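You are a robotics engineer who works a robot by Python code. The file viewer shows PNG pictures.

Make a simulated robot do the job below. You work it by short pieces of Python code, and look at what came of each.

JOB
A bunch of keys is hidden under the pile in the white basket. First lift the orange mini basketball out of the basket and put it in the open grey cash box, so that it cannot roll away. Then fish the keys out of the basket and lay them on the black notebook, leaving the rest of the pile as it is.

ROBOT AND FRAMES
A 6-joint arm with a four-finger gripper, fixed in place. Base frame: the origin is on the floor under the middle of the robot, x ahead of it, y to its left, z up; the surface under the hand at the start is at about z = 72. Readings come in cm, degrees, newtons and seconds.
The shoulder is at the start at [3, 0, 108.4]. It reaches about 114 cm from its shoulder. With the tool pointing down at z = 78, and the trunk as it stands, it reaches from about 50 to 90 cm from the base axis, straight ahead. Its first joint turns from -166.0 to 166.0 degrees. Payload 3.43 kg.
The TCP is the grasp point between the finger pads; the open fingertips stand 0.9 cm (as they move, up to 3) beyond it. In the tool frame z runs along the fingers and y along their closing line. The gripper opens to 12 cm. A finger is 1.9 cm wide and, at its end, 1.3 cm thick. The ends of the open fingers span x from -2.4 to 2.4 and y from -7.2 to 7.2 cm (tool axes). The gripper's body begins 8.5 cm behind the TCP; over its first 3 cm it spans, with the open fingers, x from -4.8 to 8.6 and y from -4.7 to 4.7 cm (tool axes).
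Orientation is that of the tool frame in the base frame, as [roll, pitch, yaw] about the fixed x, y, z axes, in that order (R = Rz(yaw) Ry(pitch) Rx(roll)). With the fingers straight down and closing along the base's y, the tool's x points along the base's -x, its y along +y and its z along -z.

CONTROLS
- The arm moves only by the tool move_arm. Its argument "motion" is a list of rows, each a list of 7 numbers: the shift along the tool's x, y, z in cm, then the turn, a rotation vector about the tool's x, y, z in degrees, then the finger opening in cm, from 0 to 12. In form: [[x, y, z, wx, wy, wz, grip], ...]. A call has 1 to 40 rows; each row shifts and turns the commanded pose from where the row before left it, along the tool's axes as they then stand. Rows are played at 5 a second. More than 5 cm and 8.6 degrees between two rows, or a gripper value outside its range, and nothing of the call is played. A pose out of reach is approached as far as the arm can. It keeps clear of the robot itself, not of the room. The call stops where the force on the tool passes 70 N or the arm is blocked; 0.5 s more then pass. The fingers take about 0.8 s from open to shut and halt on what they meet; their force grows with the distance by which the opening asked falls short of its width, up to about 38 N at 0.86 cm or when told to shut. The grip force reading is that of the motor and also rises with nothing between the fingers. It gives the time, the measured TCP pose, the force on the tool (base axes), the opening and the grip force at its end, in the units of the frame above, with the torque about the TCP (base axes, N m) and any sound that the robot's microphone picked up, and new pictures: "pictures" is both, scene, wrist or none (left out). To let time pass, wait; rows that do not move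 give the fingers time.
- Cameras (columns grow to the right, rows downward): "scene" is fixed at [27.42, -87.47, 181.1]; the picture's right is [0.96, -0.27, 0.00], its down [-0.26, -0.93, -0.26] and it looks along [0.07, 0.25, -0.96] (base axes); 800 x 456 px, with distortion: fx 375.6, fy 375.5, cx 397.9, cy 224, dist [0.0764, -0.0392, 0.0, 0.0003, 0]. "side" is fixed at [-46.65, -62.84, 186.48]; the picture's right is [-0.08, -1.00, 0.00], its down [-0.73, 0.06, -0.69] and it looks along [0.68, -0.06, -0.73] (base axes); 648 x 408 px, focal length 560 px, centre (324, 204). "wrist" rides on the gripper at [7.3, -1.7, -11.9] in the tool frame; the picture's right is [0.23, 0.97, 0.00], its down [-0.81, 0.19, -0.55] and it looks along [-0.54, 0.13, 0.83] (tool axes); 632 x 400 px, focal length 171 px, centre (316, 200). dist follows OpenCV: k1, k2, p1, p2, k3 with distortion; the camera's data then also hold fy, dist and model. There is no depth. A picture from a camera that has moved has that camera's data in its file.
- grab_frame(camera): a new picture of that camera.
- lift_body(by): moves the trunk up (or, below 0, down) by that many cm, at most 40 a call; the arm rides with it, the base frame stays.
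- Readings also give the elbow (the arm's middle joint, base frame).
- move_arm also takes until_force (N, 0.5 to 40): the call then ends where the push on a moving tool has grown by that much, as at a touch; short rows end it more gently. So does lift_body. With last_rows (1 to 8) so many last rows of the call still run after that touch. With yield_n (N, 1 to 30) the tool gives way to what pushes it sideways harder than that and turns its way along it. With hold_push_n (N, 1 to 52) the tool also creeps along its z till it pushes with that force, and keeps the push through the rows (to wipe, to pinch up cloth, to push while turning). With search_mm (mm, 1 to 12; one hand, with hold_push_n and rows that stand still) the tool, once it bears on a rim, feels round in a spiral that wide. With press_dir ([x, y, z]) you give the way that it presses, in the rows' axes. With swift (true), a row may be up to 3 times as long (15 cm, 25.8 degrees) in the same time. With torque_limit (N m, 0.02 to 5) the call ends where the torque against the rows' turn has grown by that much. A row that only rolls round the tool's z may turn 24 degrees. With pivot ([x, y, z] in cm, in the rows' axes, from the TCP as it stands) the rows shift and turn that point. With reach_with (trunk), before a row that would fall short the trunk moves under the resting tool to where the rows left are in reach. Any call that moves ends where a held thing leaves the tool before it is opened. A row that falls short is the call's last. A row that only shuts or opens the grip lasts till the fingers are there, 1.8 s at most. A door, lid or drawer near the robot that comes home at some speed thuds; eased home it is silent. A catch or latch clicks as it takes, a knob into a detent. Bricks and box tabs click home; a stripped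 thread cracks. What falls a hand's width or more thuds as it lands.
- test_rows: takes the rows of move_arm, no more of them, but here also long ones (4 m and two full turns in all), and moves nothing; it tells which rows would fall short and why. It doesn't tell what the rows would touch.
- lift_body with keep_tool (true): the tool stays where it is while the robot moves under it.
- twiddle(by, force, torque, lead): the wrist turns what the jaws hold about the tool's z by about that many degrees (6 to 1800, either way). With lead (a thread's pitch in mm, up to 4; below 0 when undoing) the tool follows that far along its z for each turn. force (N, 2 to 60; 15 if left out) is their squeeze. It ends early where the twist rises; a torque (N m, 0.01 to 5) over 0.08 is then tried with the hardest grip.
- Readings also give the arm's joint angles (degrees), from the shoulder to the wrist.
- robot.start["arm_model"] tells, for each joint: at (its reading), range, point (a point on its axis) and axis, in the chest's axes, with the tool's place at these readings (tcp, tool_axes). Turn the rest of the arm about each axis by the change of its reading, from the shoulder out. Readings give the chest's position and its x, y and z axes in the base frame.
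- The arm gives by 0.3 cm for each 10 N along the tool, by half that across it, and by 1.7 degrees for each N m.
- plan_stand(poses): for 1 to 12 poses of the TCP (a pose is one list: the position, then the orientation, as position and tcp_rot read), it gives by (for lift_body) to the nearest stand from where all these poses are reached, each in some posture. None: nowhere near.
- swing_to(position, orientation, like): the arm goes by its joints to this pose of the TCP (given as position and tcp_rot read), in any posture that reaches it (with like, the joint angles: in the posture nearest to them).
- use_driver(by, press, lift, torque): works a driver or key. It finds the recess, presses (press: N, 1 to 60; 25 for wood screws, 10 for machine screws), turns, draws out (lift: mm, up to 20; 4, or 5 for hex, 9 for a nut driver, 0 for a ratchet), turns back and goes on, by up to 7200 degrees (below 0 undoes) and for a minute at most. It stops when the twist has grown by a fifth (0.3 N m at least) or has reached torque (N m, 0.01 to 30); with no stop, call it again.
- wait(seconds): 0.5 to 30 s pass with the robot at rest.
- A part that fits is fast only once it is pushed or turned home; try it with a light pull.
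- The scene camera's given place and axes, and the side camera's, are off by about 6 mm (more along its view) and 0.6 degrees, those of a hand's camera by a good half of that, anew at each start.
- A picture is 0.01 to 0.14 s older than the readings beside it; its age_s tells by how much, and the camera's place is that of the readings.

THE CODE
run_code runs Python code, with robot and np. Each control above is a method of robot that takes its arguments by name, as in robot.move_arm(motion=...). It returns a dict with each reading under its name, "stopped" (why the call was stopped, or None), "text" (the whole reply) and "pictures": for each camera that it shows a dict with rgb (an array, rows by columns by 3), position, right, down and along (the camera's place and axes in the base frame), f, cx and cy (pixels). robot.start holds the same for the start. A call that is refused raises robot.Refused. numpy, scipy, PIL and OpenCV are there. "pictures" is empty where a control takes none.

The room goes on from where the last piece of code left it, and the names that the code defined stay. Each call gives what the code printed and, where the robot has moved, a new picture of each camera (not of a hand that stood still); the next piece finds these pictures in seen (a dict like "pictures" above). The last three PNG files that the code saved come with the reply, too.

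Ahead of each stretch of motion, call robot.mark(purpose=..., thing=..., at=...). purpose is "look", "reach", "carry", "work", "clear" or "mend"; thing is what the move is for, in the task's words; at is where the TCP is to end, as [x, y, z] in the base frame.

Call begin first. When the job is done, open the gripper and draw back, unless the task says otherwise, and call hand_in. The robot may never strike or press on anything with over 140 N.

Request:
begin()

```text
The code runs in /workdir/runs/start0.
time_s: 0.0
position: [25.25, -39.1, 106.59]
tcp_rot: [180.0, -0.1, -180.0]
contact_force: [0.6, 0.5, 0.2]
wrist_torque: [0.0, 0.0, 0.0]
gripper_width: 11.96
gripper_force: 0.1
joint angles: [60.4, 2.0, 0.0, 119.6, 0.0, 90.0, -60.4]
elbow: [3.95, -1.53, 150.01]
trunk travel left (down, up): [-7.0, 47.0]
chest position: [0.11, -0.05, 108.38]
chest axes: [[1.0, -0.0002, -0.0011], [0.0002, 1.0, 0.0008], [0.0011, -0.0008, 1.0]]
at 0 s; pictures: scene, wrist, side
```

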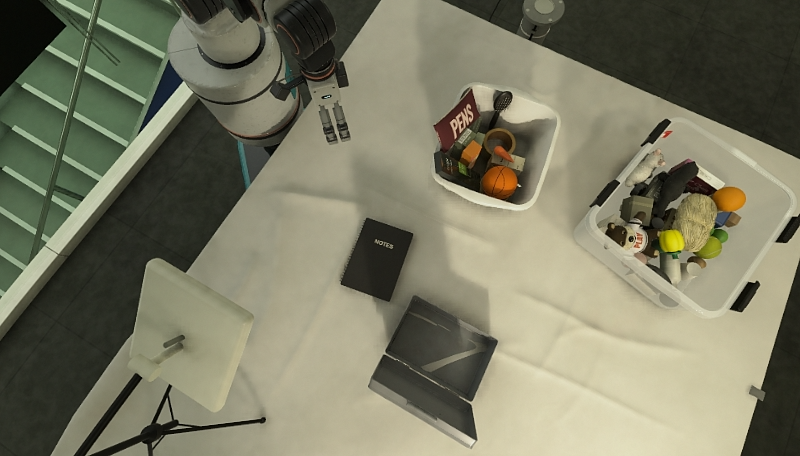

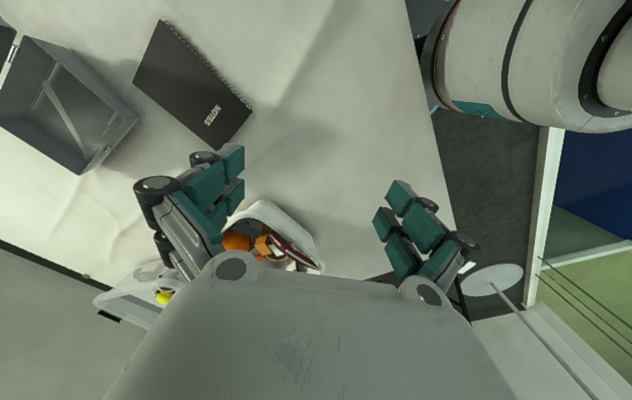

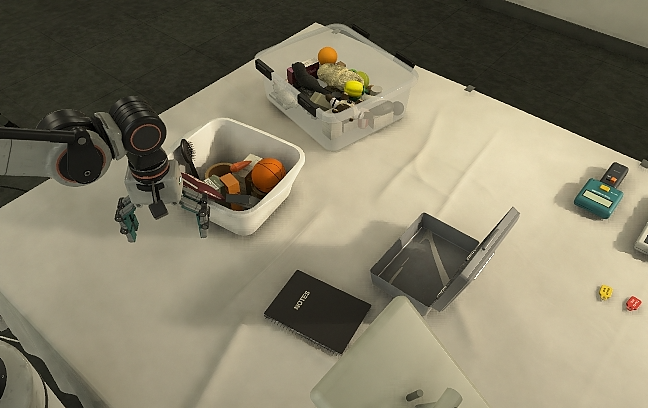

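```python
import cv2
from PIL import Image
S=robot.start
print(S.keys())
for k,v in S['pictures'].items():
    print(k,{a:(b if a!='rgb' else b.shape) for a,b in v.items()})
print(S['arm_model'])
def crop(p,x0,y0,x1,y1,s,name):
    im=Image.fromarray(np.array(p['rgb'],dtype=np.uint8)).crop((x0,y0,x1,y1))
    im=im.resize((int((x1-x0)*s),int((y1-y0)*s)),Image.BICUBIC); im.save(name)
P=S['pictures']
crop(P['scene'],420,70,580,220,6,'a.png')
crop(P['side'],160,105,320,245,6,'b.png')
crop(P['wrist'],0,0,340,340,3,'c.png')
```

```text
dict_keys(['stopped', 'text', 'time_s', 'position', 'tcp_rot', 'contact_force', 'wrist_torque', 'gripper_width', 'gripper_force', 'joint angles', 'elbow', 'trunk travel left (down, up)', 'chest position', 'chest axes', 'pictures', 'arm_model'])
scene {'position': array([ 27.42, -87.47, 181.1 ]), 'right': array([ 0.9631, -0.2691,  0.    ]), 'down': array([-0.2596, -0.9292, -0.2629]), 'along': array([ 0.0708,  0.2532, -0.9648]), 'f': 375.6, 'cx': 397.9, 'cy': 224.0, 'fy': 375.5, 'dist': array([ 0.0764, -0.0392,  0.    ,  0.0003,  0.    ]), 'model': 'radial', 'age_s': 0.03, 'rgb': (456, 800, 3)}
wrist {'position': array([ 18.  , -40.79, 118.6 ]), 'right': array([-0.2298,  0.9732,  0.0029]), 'down': array([0.812 , 0.1901, 0.5518]), 'along': array([ 0.5365,  0.1292, -0.8339]), 'f': 171.2, 'cx': 316.0, 'cy': 200.0, 'age_s': 0.039, 'rgb': (400, 632, 3)}
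side {'position': array([-46.65, -62.84, 186.48]), 'right': array([-0.0833, -0.9965,  0.    ]), 'down': array([-0.7258,  0.0607, -0.6853]), 'along': array([ 0.6829, -0.0571, -0.7283]), 'f': 560.5, 'cx': 324.0, 'cy': 204.0, 'age_s': 0.029, 'rgb': (408, 648, 3)}
{'at': [60.38, 2.0, 0.0, 119.55, 0.0, 90.0, -60.37], 'range': [[-164.0, 164.0], [-52.0, 84.0], [0.0, 0.0], [28.0, 167.0], [-164.0, 164.0], [-115.0, 115.0], [-172.0, 172.0]], 'point': [[2.9, 0.07, -17.42], [2.88, 0.09, 0.08], [3.08, -0.28, 12.55], [3.55, -1.14, 41.65], [20.08, -30.19, 22.76], [25.02, -38.89, 22.77], [25.03, -38.89, 16.27]], 'axis': [[0.0011, -0.0008, -1.0], [0.0, 0.0, 0.0], [0.0, 0.0, 0.0], [0.0, 0.0, 0.0], [0.4943, -0.8693, 0.0013], [0.8693, 0.4943, 0.0005], [0.0011, -0.0009, -1.0]], 'slides': [False, False, False, False, False, False, False], 'tcp': [25.05, -38.91, -1.53], 'tool_axes': [[-1.0, 0.0002, -0.0011], [0.0002, 1.0, -0.0009], [0.0011, -0.0009, -1.0]]}
at 0 s; pictures: a.png, b.png, c.png
```

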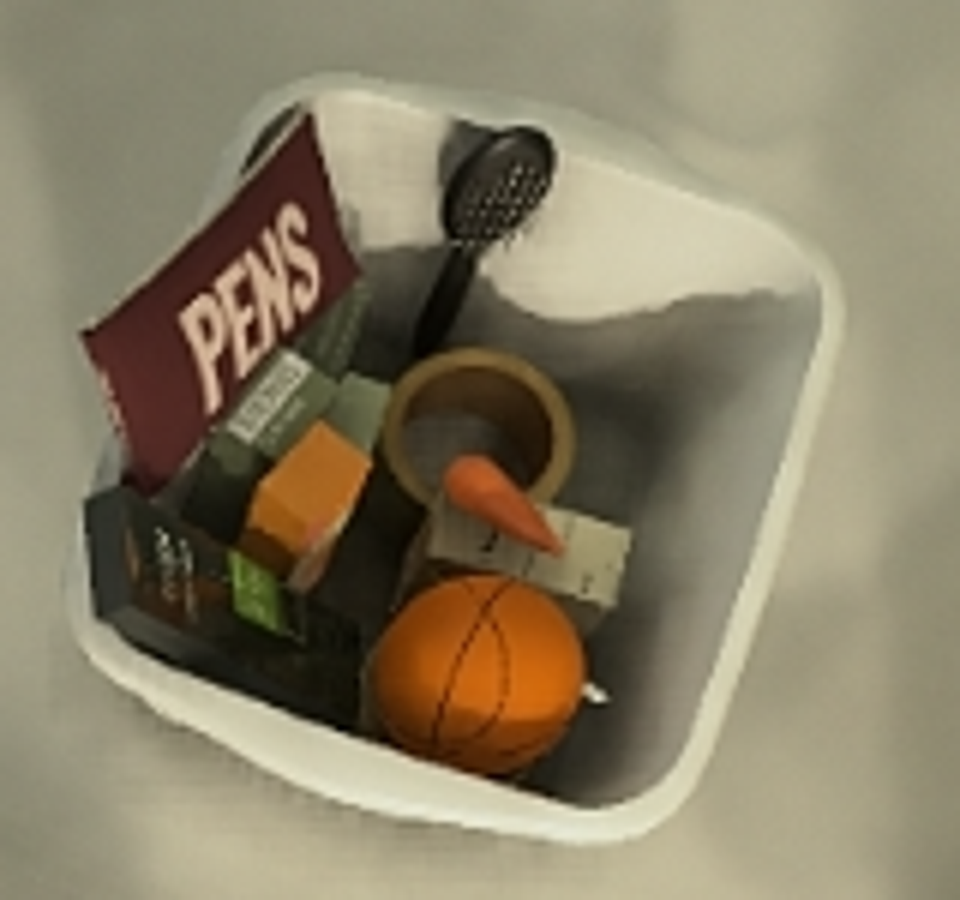

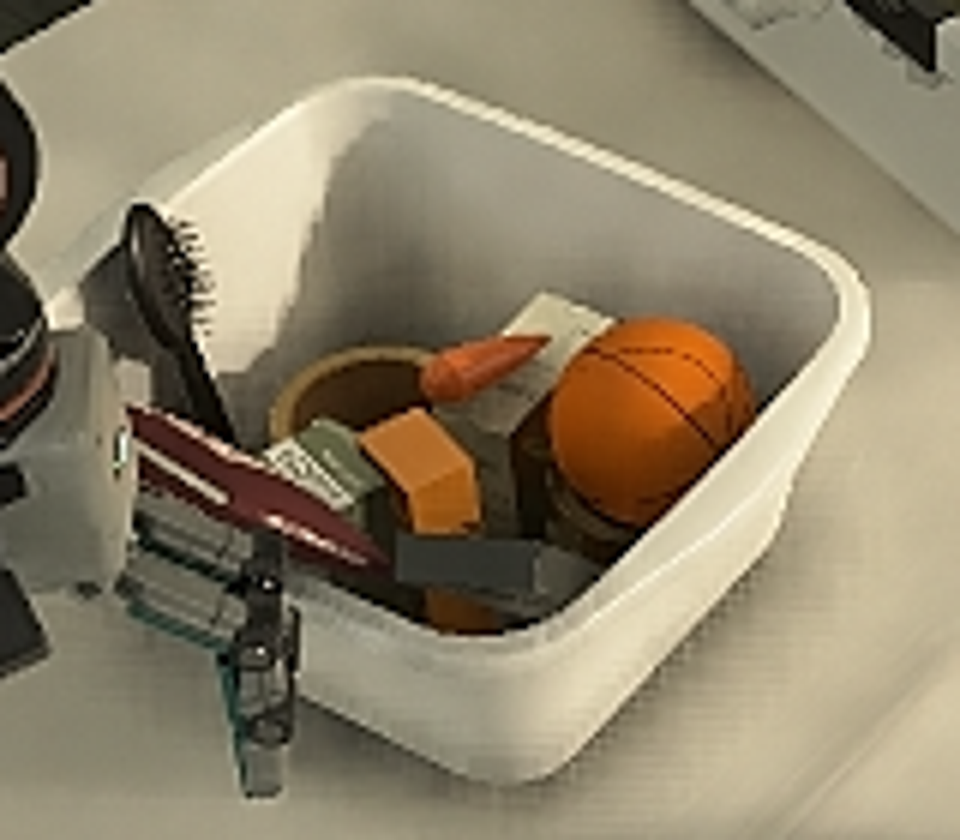

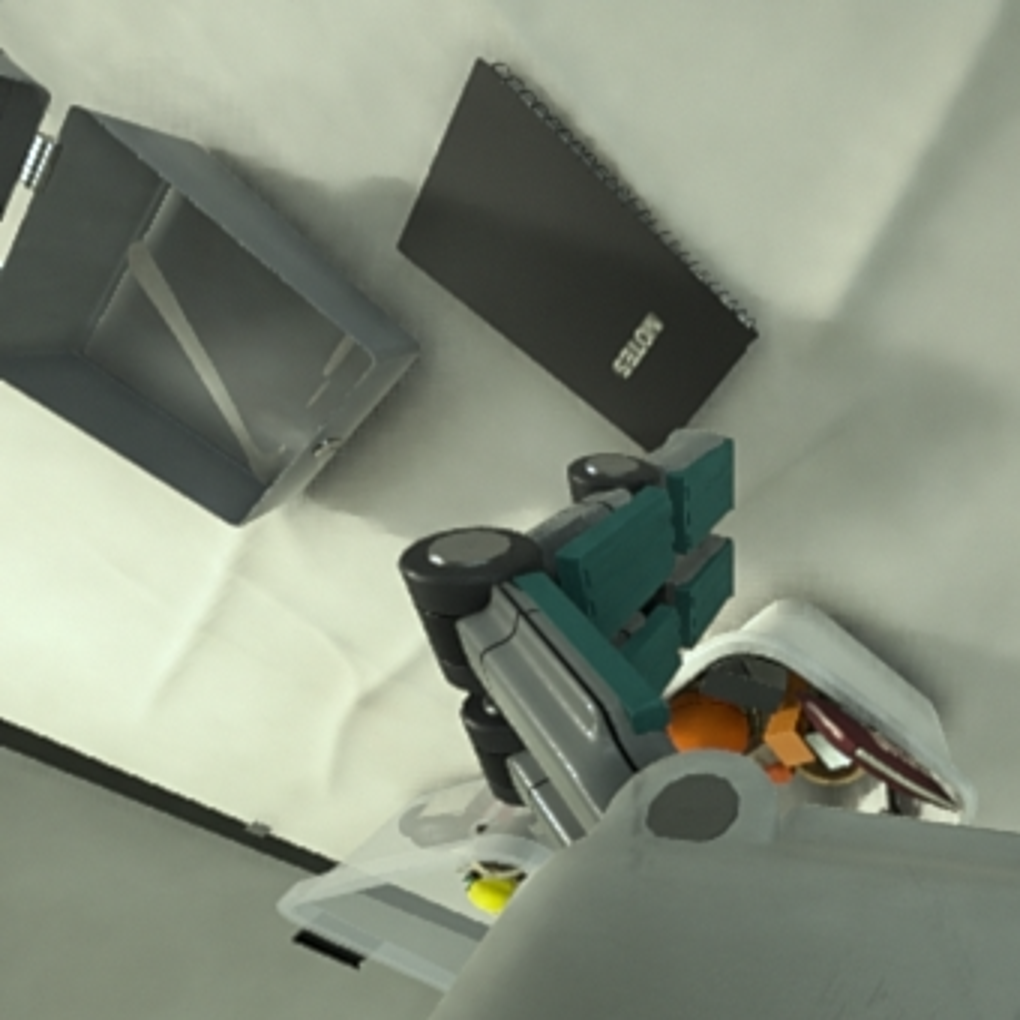

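```python
from scipy.spatial.transform import Rotation as Rot
def ray(p,u,v):
    fx=p['f'];fy=p.get('fy',fx)
    if 'dist' in p and p['dist'] is not None:
        K=np.array([[fx,0,p['cx']],[0,fy,p['cy']],[0,0,1]])
        x,y=cv2.undistortPoints(np.array([[[u,v]]],dtype=float),K,np.array(p['dist'],float))[0,0]
    else:
        x=(u-p['cx'])/fx;y=(v-p['cy'])/fy
    d=x*np.array(p['right'])+y*np.array(p['down'])+np.array(p['along'])
    return np.array(p['position'],float),d/np.linalg.norm(d)
def proj(p,X):
    X=np.atleast_2d(X)-np.array(p['position'])
    z=X@p['along'];x=X@p['right']/z;y=X@p['down']/z
    if 'dist' in p and p['dist'] is not None:
        k1,k2,p1,p2,k3=p['dist'];r=x*x+y*y;c=1+k1*r+k2*r*r+k3*r**3
        x,y=x*c+2*p1*x*y+p2*(r+2*x*x),y*c+p1*(r+2*y*y)+2*p2*x*y
    return np.stack([x*p['f']+p['cx'],y*p.get('fy',p['f'])+p['cy']],1)
def atz(p,u,v,z):
    o,d=ray(p,u,v);return o+d*(z-o[2])/d[2]
def tri(*obs):
    A=np.zeros((3,3));b=np.zeros(3);R=[]
    for p,u,v in obs:
        o,d=ray(p,u,v);M=np.eye(3)-np.outer(d,d);A+=M;b+=M@o;R.append((o,M))
    X=np.linalg.solve(A,b)
    return X.round(2),[round(float(np.linalg.norm(M@(X-o))),2) for o,M in R]
def avg(cam,n=6):
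    fr=[robot.grab_frame(camera=cam)['pictures'][cam] for i in range(n)]
    p=dict(fr[-1]);p['rgb']=np.mean([f['rgb'] for f in fr],0).round().astype(np.uint8);return p
A0={c:avg(c) for c in ['scene','side','wrist']}
sc,sd,wr=A0['scene'],A0['side'],A0['wrist']
def a(u,v):return (sc,420+u/6-.5,70+v/6-.5)
def b(u,v):return (sd,160+u/6-.5,105+v/6-.5)
def c(u,v):return (wr,u/3-.5,v/3-.5)
print('ball',tri(a(478,675),b(653,421)))
print('carrot tip',tri(a(562,553),b(550,340)))
print('carrot',tri(a(468,478),b(440,380)))
print('box corner',tri(a(630,530),b(545,292)))
print('brush',tri(a(535,130),b(140,205)))
print('orange',tri(a(320,422),b(360,438)),tri(a(372,462),b(420,408)))
print('rim',tri(a(830,270),b(370,82)),tri(a(650,828),b(855,280)),tri(a(85,640),b(490,655)))
crop(sc,330,200,520,456,4,'a.png')
crop(sd,250,190,530,370,4,'b.png')
```

```text
ball (array([ 66.22, -56.71,  79.4 ]), [0.16, 0.16])
carrot tip (array([ 72.14, -51.92,  79.46]), [0.22, 0.22])
carrot (array([ 68.89, -47.07,  80.2 ]), [0.07, 0.07])
box corner (array([ 75.74, -51.64,  79.32]), [0.23, 0.23])
brush (array([ 74.96, -33.83,  86.71]), [0.29, 0.29])
orange (array([ 61.58, -44.08,  83.88]), [0.24, 0.24]) (array([ 63.29, -46.66,  83.84]), [0.21, 0.21])
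rim (array([ 87.22, -43.3 ,  83.68]), [0.39, 0.39]) (array([ 69.46, -66.73,  84.19]), [0.27, 0.27]) (array([ 48.13, -50.63,  83.34]), [0.54, 0.54])
at 0 s; pictures: a.png, b.png
```

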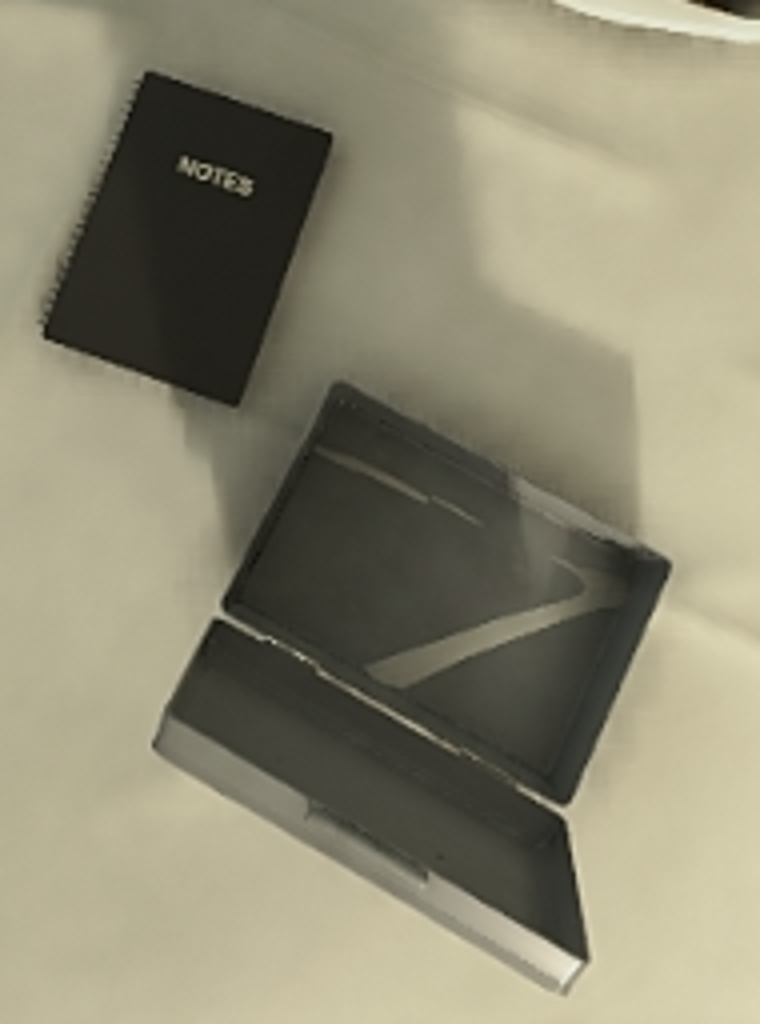

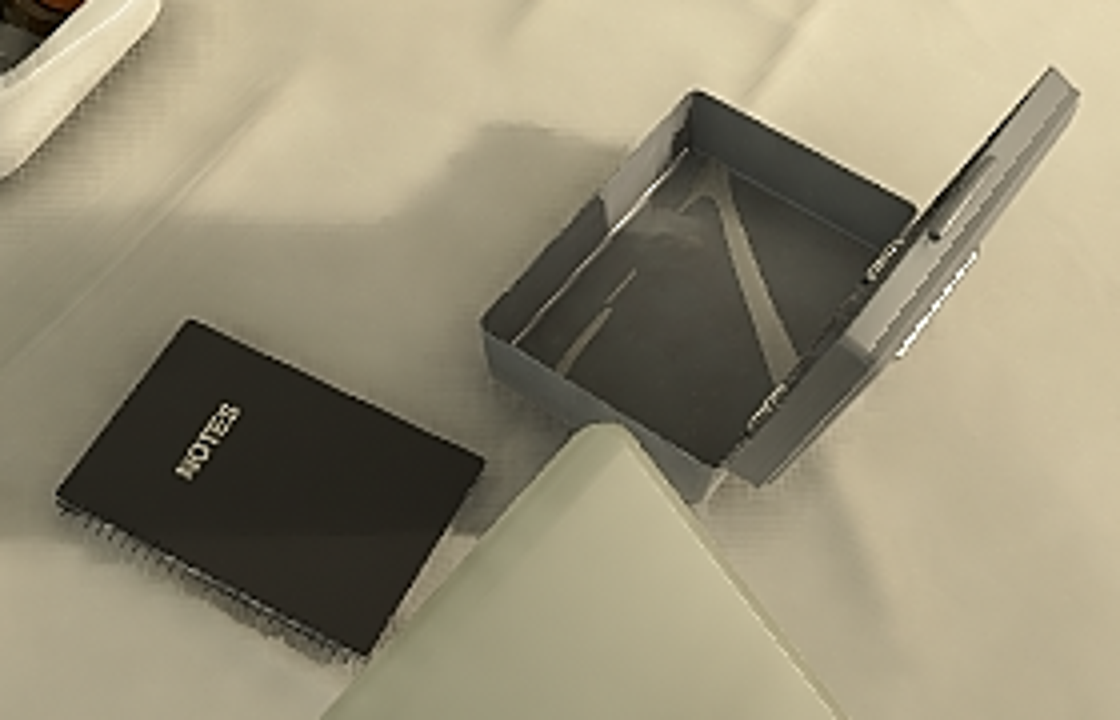

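```python
def a2(u,v):return (sc,330+u/4-.5,200+v/4-.5)
def b2(u,v):return (sd,250+u/4-.5,190+v/4-.5)
pts={'nbTL':(a2(147,71),b2(55,495),c(757,337)),
'nbTR':(a2(333,133),b2(189,319),c(653,452)),
'nbBR':(a2(237,406),b2(486,461),c(398,247)),
'nbBL':(a2(45,336),b2(368,656),c(478,58)),
'bx1':(a2(338,379),b2(480,323),c(420,349)),
'bx2':(a2(673,563),b2(694,89),c(238,526)),
'bx4':(a2(220,607),b2(713,470),c(73,104))}
for k,o in pts.items():
    print(k,tri(*o),tri(o[0],o[1]),tri(o[0],o[2]),tri(o[1],o[2]))
print('bx3',tri(a2(567,806),b2(918,208)))
print('lid',tri(a2(152,747),b2(885,365)),tri(a2(567,996),b2(1080,95)),tri(a2(590,960),b2(1052,67)))
print('lamp',tri((sc,253,316),(sd,402,296)),tri((sc,152,259),(sd,311,395)))
crop(sc,465,140,535,210,14,'a.png')
crop(sd,225,140,305,220,12,'b.png')
```

```text
nbTL (array([ 26.57, -54.47,  72.14]), [0.29, 0.16, 0.18]) (array([ 26.72, -54.32,  71.74]), [0.18, 0.18]) (array([ 26.6 , -54.46,  72.56]), [0.19, 0.19]) (array([ 26.44, -54.57,  72.14]), [0.08, 0.08])
nbTR (array([ 38.4 , -63.07,  72.6 ]), [0.57, 0.12, 0.48]) (array([ 38.9 , -62.85,  71.89]), [0.24, 0.24]) (array([ 38.41, -63.06,  72.79]), [0.52, 0.52]) (array([ 37.75, -63.05,  73.22]), [0.04, 0.04])
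nbBR (array([ 26.54, -80.18,  72.55]), [0.32, 0.18, 0.2]) (array([ 26.76, -80.14,  71.97]), [0.16, 0.16]) (array([ 26.6 , -80.1 ,  72.83]), [0.23, 0.23]) (array([ 26.35, -80.23,  72.65]), [0.07, 0.07])
nbBL (array([ 14.51, -71.81,  72.56]), [0.43, 0.27, 0.26]) (array([ 14.72, -71.69,  71.77]), [0.23, 0.23]) (array([ 14.68, -71.67,  73.11]), [0.26, 0.26]) (array([ 14.3 , -71.93,  72.6 ]), [0.13, 0.13])
bx1 (array([ 34.  , -80.38,  74.33]), [0.15, 1.06, 1.11]) (array([ 33.95, -80.54,  76.07]), [0.16, 0.16]) (array([ 33.76, -80.32,  73.22]), [0.44, 0.44]) (array([ 33.94, -80.45,  74.3 ]), [1.09, 1.09])
bx2 (array([ 51.68, -97.64,  76.52]), [0.19, 0.22, 0.17]) (array([ 52.04, -97.7 ,  75.84]), [0.03, 0.03]) (array([ 51.72, -97.7 ,  76.63]), [0.13, 0.13]) (array([ 51.32, -97.39,  76.81]), [0.1, 0.1])
bx4 (array([ 22.22, -92.48,  76.92]), [0.22, 0.32, 0.25]) (array([ 22.35, -92.5 ,  76.16]), [0.1, 0.1]) (array([ 22.35, -92.37,  77.3 ]), [0.08, 0.08]) (array([ 22.1 , -92.52,  76.97]), [0.26, 0.26])
bx3 (array([  40.48, -109.64,   76.14]), [0.03, 0.03])
lid (array([ 17.67, -97.86,  92.47]), [0.4, 0.4]) (array([  35.66, -114.68,   91.63]), [0.07, 0.07]) (array([  37.26, -113.29,   92.4 ]), [0.0, 0.0])
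lamp (array([  2.91, -79.02, 111.25]), [0.47, 0.47]) (array([-12.54, -63.71, 111.65]), [0.17, 0.17])
at 0 s; pictures: a.png, b.png
```

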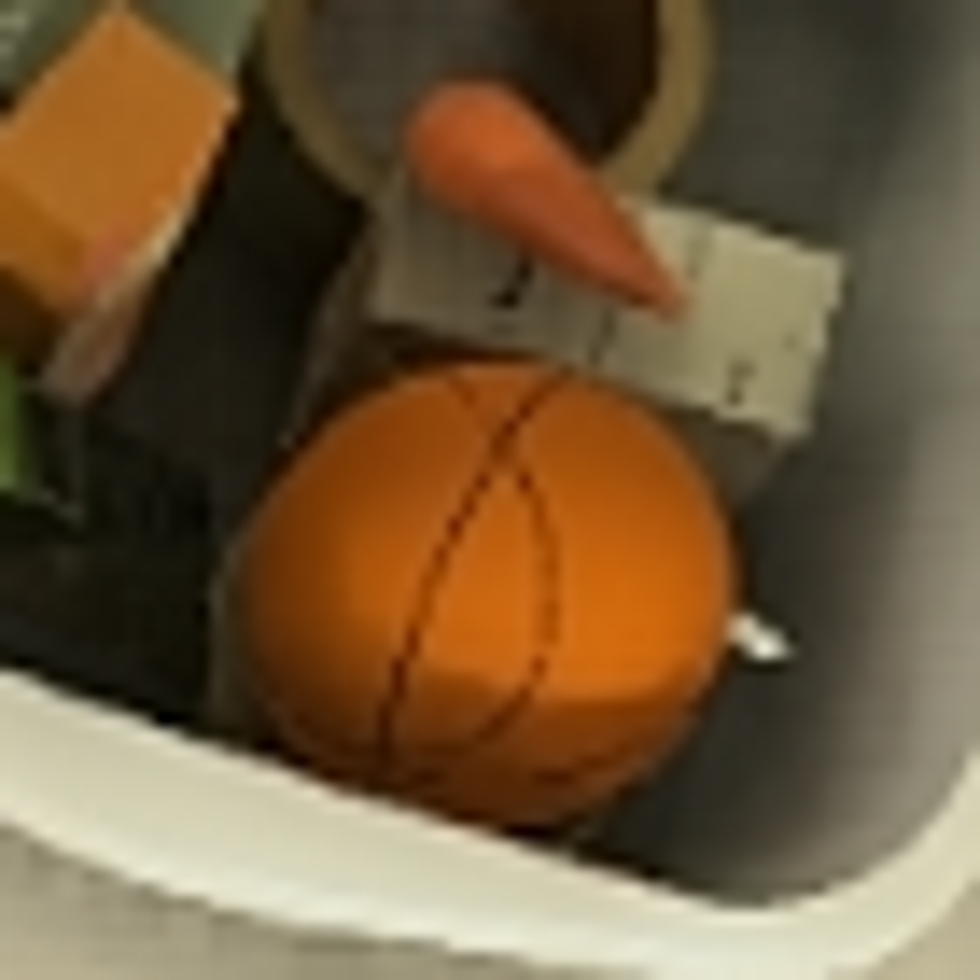

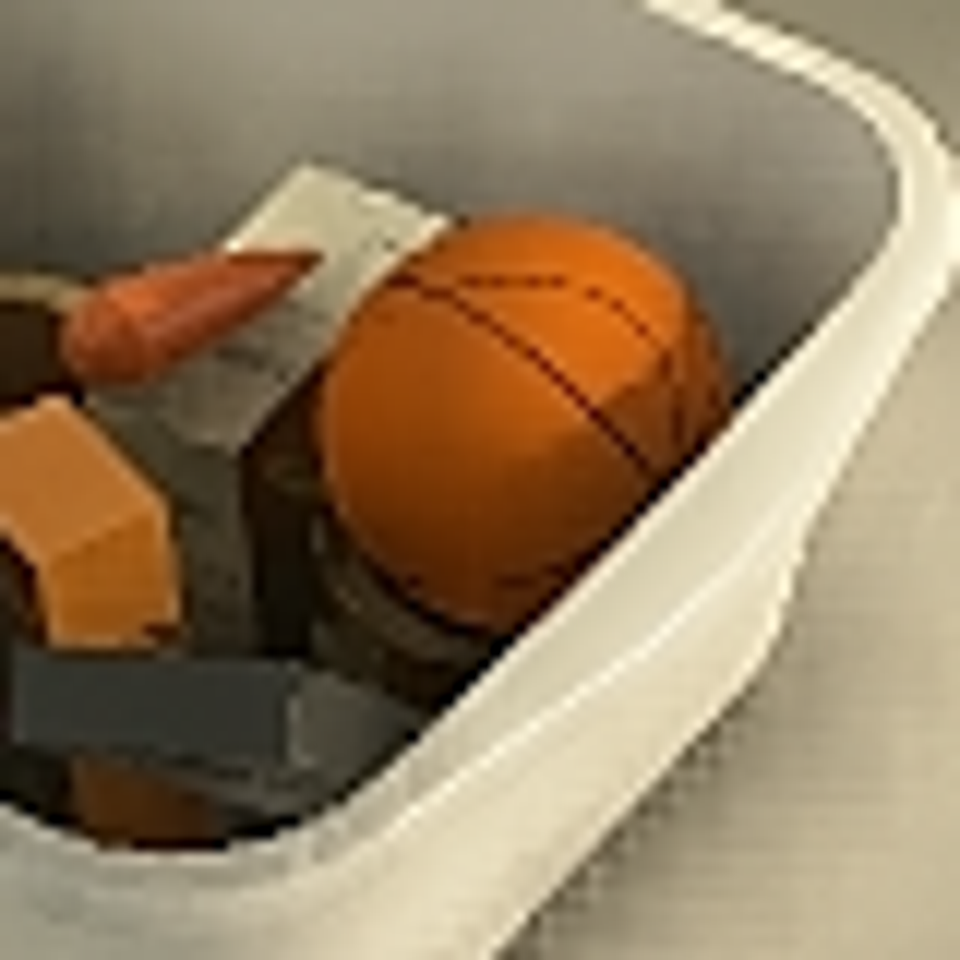

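```python
print('pouch',tri(a(80,335),b(262,527)),tri(a(312,112),c(960,808)),tri(a(80,335),c(865,745)))
print('darkbox',tri(a(85,497),b(397,583)),tri(a(125,485),b(397,535)),tri(a(93,615),b(535,590)),tri(a(135,607),b(535,540)))
def Rtool(az,tilt=0,tdir=0):
    # tool x azimuth az, fingers down; then fingertips lean by tilt toward azimuth tdir
    x=np.array([np.cos(np.radians(az)),np.sin(np.radians(az)),0]);z=np.array([0,0,-1.]);y=np.cross(z,x)
    R=np.stack([x,y,z],1)
    t=np.array([np.cos(np.radians(tdir)),np.sin(np.radians(tdir)),0])
    return Rot.from_rotvec(np.cross(z,t)*np.radians(tilt))*Rot.from_matrix(R)
def eul(R):return R.as_euler('xyz',degrees=True).round(2).tolist()
cur=dict(p=np.array(S['position'],float),R=Rot.from_euler('xyz',S['tcp_rot'],degrees=True),g=12.)
def upd(r):
    cur['p']=np.array(r['position'],float);cur['R']=Rot.from_euler('xyz',r['tcp_rot'],degrees=True)
def rows_from(poses,p0=None,R0=None):
    p=cur['p'] if p0 is None else p0;R=cur['R'] if R0 is None else R0;rows=[]
    for q,Q,g in poses:
        rows.append([*R.inv().apply(np.array(q)-p).round(3).tolist(),*np.degrees((R.inv()*Q).as_rotvec()).round(3).tolist(),round(float(g),2)])
        p=np.array(q,float);R=Q
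    return rows
for nm,ps in {'ball':[[66.2,-56.7,80]+eul(Rtool(53)),[66.2,-56.7,98]+eul(Rtool(53))],
  'keys':[[69,-59,73]+eul(Rtool(53))],
  'box0':[[37,-93,77]+eul(Rtool(47))],
  'box10':[[37,-93,77]+eul(Rtool(47,10,-70))],
  'box20':[[37,-93,77]+eul(Rtool(47,20,-70))],
  'box30':[[37,-93,77]+eul(Rtool(47,30,-70))],
  'boxn0':[[35,-90,77]+eul(Rtool(47))],
  'boxn10':[[35,-90,77]+eul(Rtool(47,10,-70))],
  'boxn15':[[35,-90,77]+eul(Rtool(47,15,-70))]}.items():
    print(nm,robot.plan_stand(poses=ps)['text'])
```

```text
pouch (array([ 49.9 , -41.07,  90.96]), [0.93, 0.93]) (array([ 66.43, -28.06,  84.08]), [0.01, 0.01]) (array([ 50.37, -39.98,  91.01]), [0.12, 0.12])
darkbox (array([ 48.85, -46.57,  87.83]), [0.32, 0.32]) (array([ 50.59, -46.75,  88.72]), [0.18, 0.18]) (array([ 47.46, -52.25,  88.33]), [0.26, 0.26]) (array([ 49.23, -52.52,  89.24]), [0.04, 0.04])
ball by: None
keys by: None
box0 by: None
box10 by: None
box20 by: None
box30 by: None
boxn0 by: None
boxn10 by: None
boxn15 by: None
at 0 s; pictures: scene, wrist, side
```

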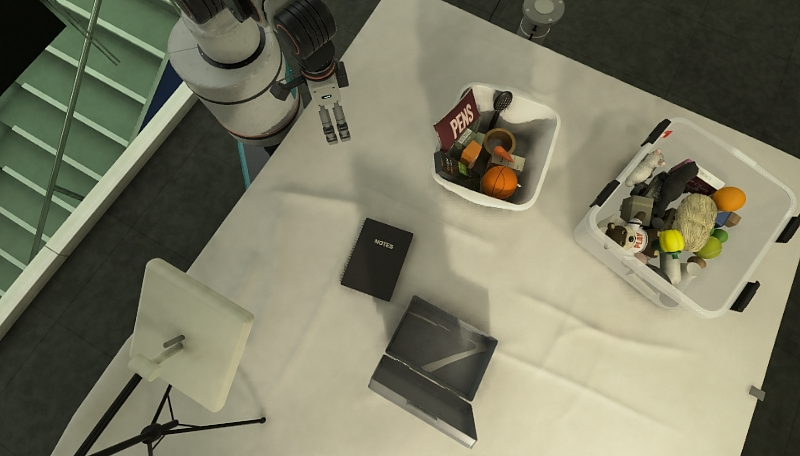

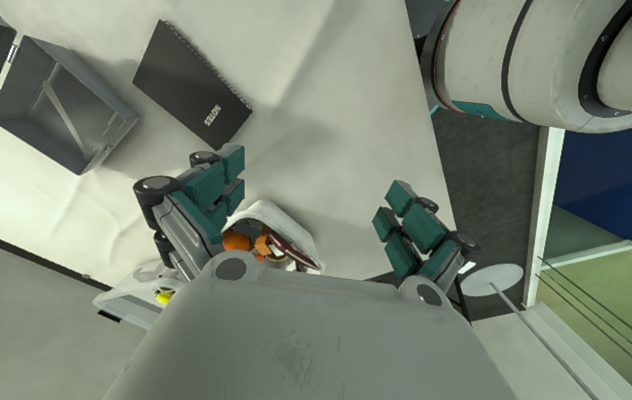

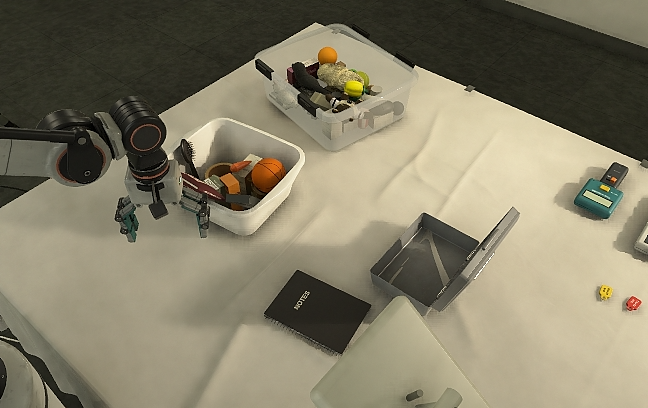

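```python
print(robot.plan_stand(poses=[list(S['position'])+list(S['tcp_rot'])]))
print(robot.plan_stand(poses=[[50,-40,85]+eul(Rtool(53))]))
def test(poses):
    r=robot.test_rows(motion=rows_from(poses));return r['text']
for t in [0,5,10,20]:
    print(t,test([([66.2,-56.7,98],Rtool(53,t,-40),12),([66.2,-56.7,80],Rtool(53,t,-40),12),([69,-59,73],Rtool(53,t,-40),12)]))
```

```text
{'stopped': None, 'text': 'by: 0.0', 'by': 0.0, 'pictures': {}}
{'stopped': None, 'text': 'by: 0.0', 'by': 0.0, 'pictures': {}}
0 would fall short: row 3 (row 3: joint 2 at its end (1 is at the shoulder); short by 2.1 cm and 0.0 degrees; the last pose is in reach with the trunk moved by -5.0 cm; with reach_with the robot looks for a place from which the rows are in reach)
5 every row is in reach
10 every row is in reach
20 every row is in reach
at 0 s; pictures: scene, wrist, side
```

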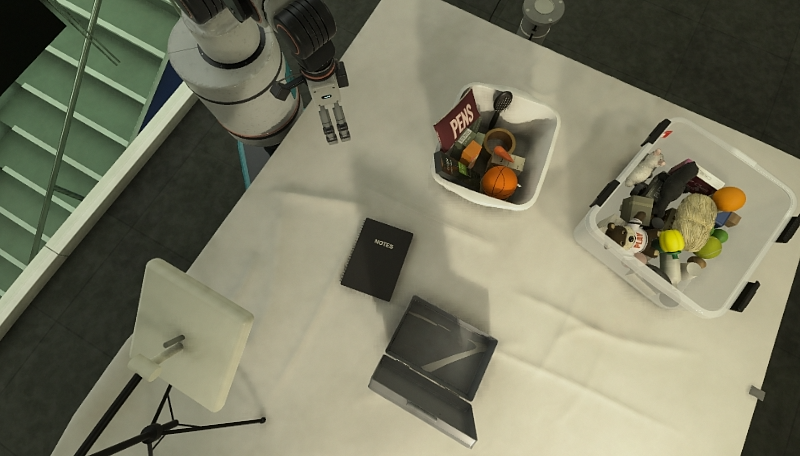

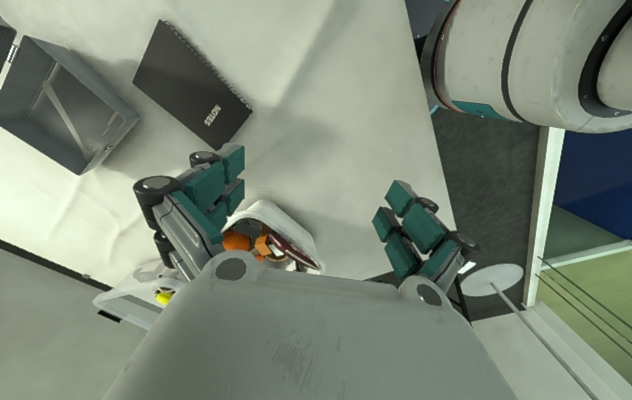

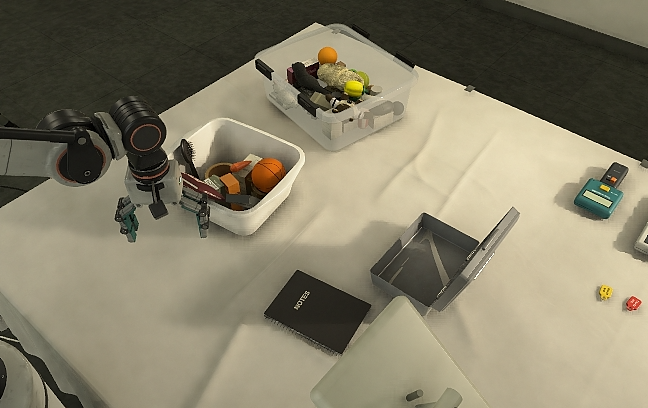

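```python
for xy in [(37,-95),(36,-92),(35,-89.5)]:
  for t in [10,15,20,25,30,35]:
    print(xy,t,test([([66.2,-56.7,98],Rtool(53),12),([*xy,92],Rtool(47,t,-70),12),([*xy,76.5],Rtool(47,t,-70),12)]))
```

```text
(37, -95) 10 would fall short: row 2, 3 (row 2: joint 2 at its end (1 is at the shoulder); short by 18.9 cm and 4.0 degrees; no clear posture reaches the last pose from here; with reach_with the robot looks for a place from which the rows are in reach)
(37, -95) 15 would fall short: row 2, 3 (row 2: joint 2 at its end (1 is at the shoulder); short by 13.6 cm and 4.0 degrees; no clear posture reaches the last pose from here; with reach_with the robot looks for a place from which the rows are in reach)
(37, -95) 20 would fall short: row 2, 3 (row 2: joint 2 at its end (1 is at the shoulder); short by 7.4 cm and 3.0 degrees; no clear posture reaches the last pose from here; with reach_with the robot looks for a place from which the rows are in reach)
(37, -95) 25 would fall short: row 2, 3 (row 2: joint 2 at its end (1 is at the shoulder); short by 1.3 cm and 0.0 degrees; no clear posture reaches the last pose from here; it does with the tool turned by [-30.0, -2.0, -4.0] degrees about the base axes; with reach_with the robot looks for a place from which the rows are in reach)
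(37, -95) 30 would fall short: row 3 (row 3: joint 2 at its end (1 is at the shoulder); short by 4.9 cm and 0.0 degrees; no clear posture reaches the last pose from here; it does with the tool turned by [-21.0, -20.0, 7.0] degrees about the base axes; with reach_with the robot looks for a place from which the rows are in reach)
(37, -95) 35 would fall short: row 3 (row 3: joint 2 at its end (1 is at the shoulder); short by 1.4 cm and 0.0 degrees; the last pose is in reach with the trunk moved by -5.0 cm; with reach_with the robot looks for a place from which the rows are in reach)
(36, -92) 10 would fall short: row 2, 3 (row 2: joint 2 at its end (1 is at the shoulder); short by 10.5 cm and 2.0 degrees; no clear posture reaches the last pose from here; with reach_with the robot looks for a place from which the rows are in reach)
(36, -92) 15 would fall short: row 2, 3 (row 2: joint 2 at its end (1 is at the shoulder); short by 4.4 cm and 1.0 degrees; no clear posture reaches the last pose from here; it does with the tool turned by [-21.0, -21.0, 3.0] degrees about the base axes; with reach_with the robot looks for a place from which the rows are in reach)
(36, -92) 20 would fall short: row 3 (row 3: joint 2 at its end (1 is at the shoulder); short by 5.9 cm and 0.0 degrees; no clear posture reaches the last pose from here; it does with the tool turned by [-21.0, -21.0, 5.0] degrees about the base axes; with reach_with the robot looks for a place from which the rows are in reach)
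(36, -92) 25 would fall short: row 3 (row 3: joint 2 at its end (1 is at the shoulder); short by 0.4 cm and 0.0 degrees; the last pose is in reach with the trunk moved by -5.0 cm; with reach_with the robot looks for a place from which the rows are in reach)
(36, -92) 30 every row is in reach
(36, -92) 35 every row is in reach
(35, -89.5) 10 would fall short: row 2, 3 (row 2: joint 2 at its end (1 is at the shoulder); short by 2.3 cm and 0.0 degrees; no clear posture reaches the last pose from here; it does with the tool turned by [-21.0, -22.0, 2.0] degrees about the base axes; with reach_with the robot looks for a place from which the rows are in reach)
(35, -89.5) 15 would fall short: row 3 (row 3: joint 2 at its end (1 is at the shoulder); short by 2.8 cm and 0.0 degrees; the last pose is in reach with the trunk moved by -5.0 cm; with reach_with the robot looks for a place from which the rows are in reach)
(35, -89.5) 20 every row is in reach
(35, -89.5) 25 every row is in reach
(35, -89.5) 30 every row is in reach
(35, -89.5) 35 every row is in reach
at 0 s; pictures: scene, wrist, side
```

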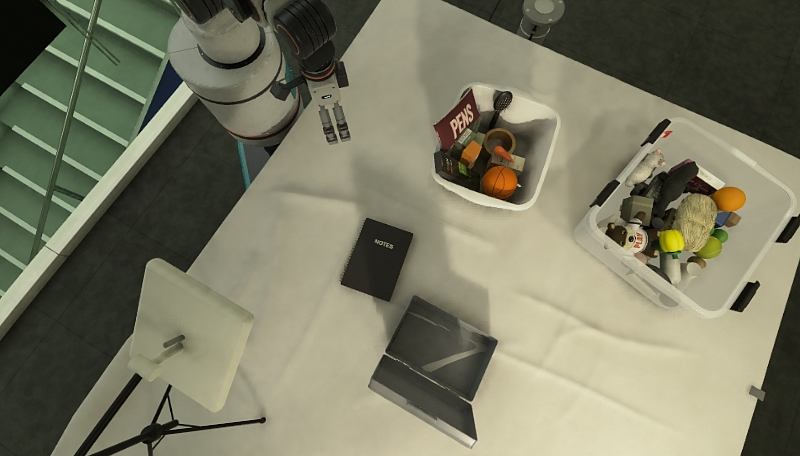

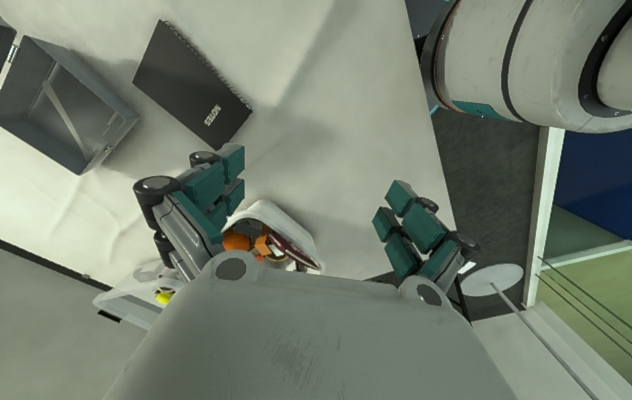

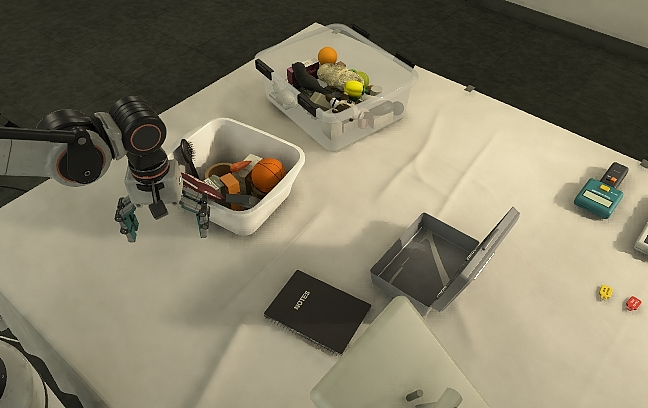

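```python
from scipy.spatial.transform import Slerp
from scipy.ndimage import gaussian_filter1d
def path(wps,vmax=4.0,wmax=7.5,rnd=0.8,ramp=2.5):
    # wps: list of (pos,R,grip); smooth, eased rows through them
    W=[(cur['p'],cur['R'],cur['g'])]+[(np.array(p,float),R,g) for p,R,g in wps]
    T=[0]
    for (p,R,g),(q,Q,h) in zip(W,W[1:]):
        T.append(T[-1]+max(np.linalg.norm(q-p)/vmax,np.degrees((R.inv()*Q).magnitude())/wmax,1e-3))
    T=np.array(T);N=600;tt=np.linspace(0,T[-1],N)
    Pp=np.stack([np.interp(tt,T,[w[0][i] for w in W]) for i in range(3)],1)
    if len(wps)>1 and rnd>0:
        ext=np.vstack([2*Pp[0]-Pp[:0:-1],Pp,2*Pp[-1]-Pp[-2::-1]])
        Pp=gaussian_filter1d(ext,rnd/(tt[1]-tt[0]),axis=0)[N-1:2*N-1]
    sl=Slerp(T,Rot.concatenate([w[1] for w in W]))
    n=int(np.ceil(T[-1]+ramp));k=np.arange(n)+.5
    v=np.minimum(1,np.minimum(k,n-k)/ramp);s=np.cumsum(v)/v.sum()*T[-1];s=np.minimum(s,T[-1])
    return [(np.array([np.interp(x,tt,Pp[:,i]) for i in range(3)]),sl(x),np.interp(x,T,[w[2] for w in W])) for x in s]
def play(poses,**kw):
    r=robot.move_arm(motion=rows_from(poses),**kw);upd(r);cur['g']=poses[-1][2];print(r['text']);return r
robot.mark(purpose='reach',thing='orange mini basketball',at=[66.2,-56.7,94])
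r=robot.lift_body(by=-6);upd(r);print(r['text'])
ps=path([([52,-50.6,99],Rtool(85),12),([66.2,-56.7,94],Rtool(53),12)])
print(len(ps),test(ps))
r=play(ps)
```

```text
time_s: 1.3
position: [25.25, -38.91, 100.51]
tcp_rot: [179.9, -0.1, -180.0]
contact_force: [-0.5, -0.3, 0.0]
wrist_torque: [0.0, -0.01, 0.04]
gripper_width: 11.96
gripper_force: 0.1
joint angles: [60.3, 2.0, 0.0, 119.6, 0.0, 90.1, -60.3]
elbow: [3.73, -1.21, 144.11]
trunk travel left (down, up): [-1.0, 53.0]
chest position: [0.26, -0.07, 102.34]
chest axes: [[1.0, 0.0, -0.0011], [0.0, 1.0, 0.0008], [0.0011, -0.0008, 1.0]]
20 every row is in reach
time_s: 6.3
position: [66.03, -56.87, 94.19]
tcp_rot: [179.8, -0.1, 52.8]
contact_force: [-0.4, 0.3, 1.0]
wrist_torque: [0.01, 0.0, 0.01]
gripper_width: 11.96
gripper_force: 0.0
joint angles: [42.1, 60.5, 0.0, 95.7, 0.2, 89.7, 85.0]
elbow: [29.96, -24.4, 123.29]
joints allow a turn about the tool's z of: [80.0, -250.0]
trunk travel left (down, up): [-1.0, 53.0]
chest position: [0.32, -0.24, 102.29]
chest axes: [[1.0, 0.0, -0.0034], [0.0, 1.0, 0.0021], [0.0034, -0.0021, 1.0]]
at 6 s; pictures: scene, wrist, side
```

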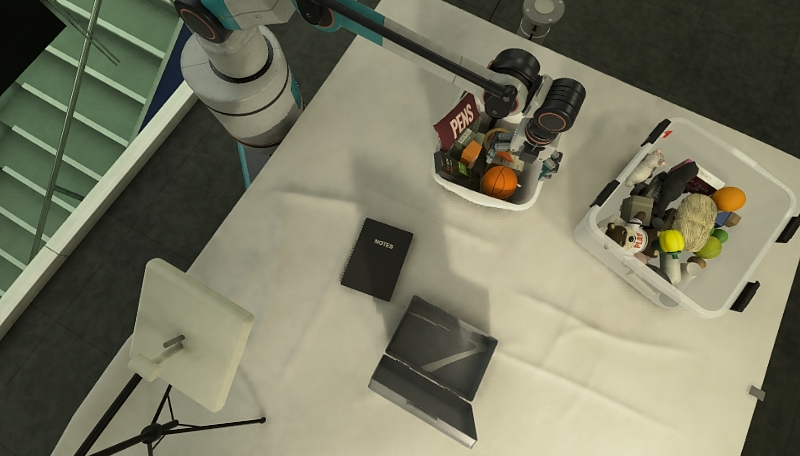

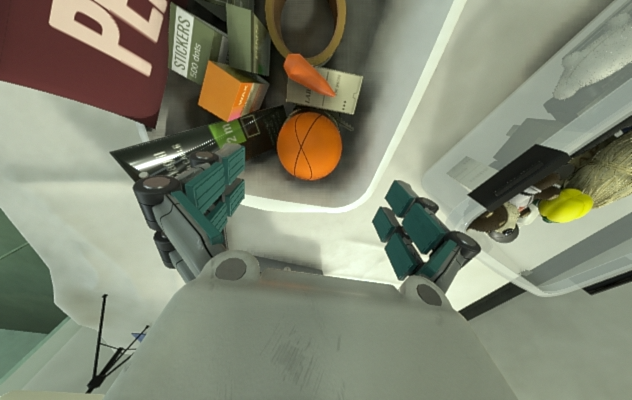

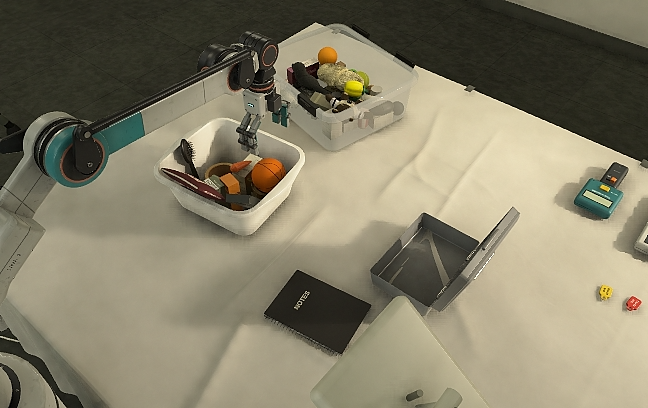

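```python
A1={c:avg(c) for c in ['scene','side','wrist']}
w1=A1['wrist']
def gam(p,g=0.6):
    q=dict(p);q['rgb']=(255*(p['rgb']/255.)**g).astype(np.uint8);return q
crop(gam(w1),200,40,400,220,5.5,'a.png')
crop(gam(w1),0,0,632,400,2,'b.png')
def ballfit(p,u,v,rad,keep=None):
    im=p['rgb'].astype(np.float32)
    sat=(im[...,0]-im[...,2])/(im[...,0]+im[...,2]+20)
    from scipy.ndimage import map_coordinates as mc
    E=[]
    for an in np.arange(0,360,6):
        if keep and not keep(an):continue
        rr=np.linspace(rad*.7,rad*1.3,80);x=u+rr*np.cos(np.radians(an));y=v+rr*np.sin(np.radians(an))
        s=mc(im[...,0]-im[...,2],[y,x],order=1);g=np.gradient(gaussian_filter1d(s,3));i=np.argmin(g)
        E.append((x[i],y[i]))
    D=np.array([ray(p,*e)[1] for e in E]);ok=np.ones(len(D),bool)
    for it in range(5):
        n=np.linalg.lstsq(D[ok],np.ones(ok.sum()),rcond=None)[0];ca=1/np.linalg.norm(n);n=n*ca
        res=np.arccos(D@n)-np.arccos(ca);ok=abs(res)<2*res[ok].std()+1e-5
    return n,np.arccos(ca),proj(p,np.array(p['position'])+n*50)[0]
f1=ballfit(w1,309,146,33);f2=ballfit(sc,499.3,182,17);f3=ballfit(sd,268.4,174.6,17,lambda a:not(0<a<85))
X,e=tri((w1,*f1[2]),(sc,*f2[2]),(sd,*f3[2]));print(X,e)
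print(tri((w1,*f1[2]),(sc,*f2[2])),tri((w1,*f1[2]),(sd,*f3[2])))
for p,f in [(w1,f1),(sc,f2),(sd,f3)]:print(f[2],'R',np.linalg.norm(X-p['position'])*np.sin(f[1]))
for R_ in [4.6,4.7,4.8,4.9]:print(R_,w1['position']+f1[0]*R_/np.sin(f1[1]))
```

```text
[ 65.37 -56.8   80.29] [0.44, 0.54, 0.24]
(array([ 65.4 , -56.73,  80.83]), [0.45, 0.45]) (array([ 65.03, -56.75,  80.25]), [0.18, 0.18])
[309.26158551 147.530618  ] R 4.827797494810408
[499.1377529  182.16323539] R 4.681997839777105
[268.40143425 174.90802659] R 4.676011539315574
4.6 [ 65.18684558 -56.24411981  81.51357619]
4.7 [ 65.10329875 -56.38138329  80.97300176]
4.8 [ 65.01975191 -56.51864676  80.43242733]
4.9 [ 64.93620508 -56.65591024  79.8918529 ]
at 6 s; pictures: a.png, b.png
```

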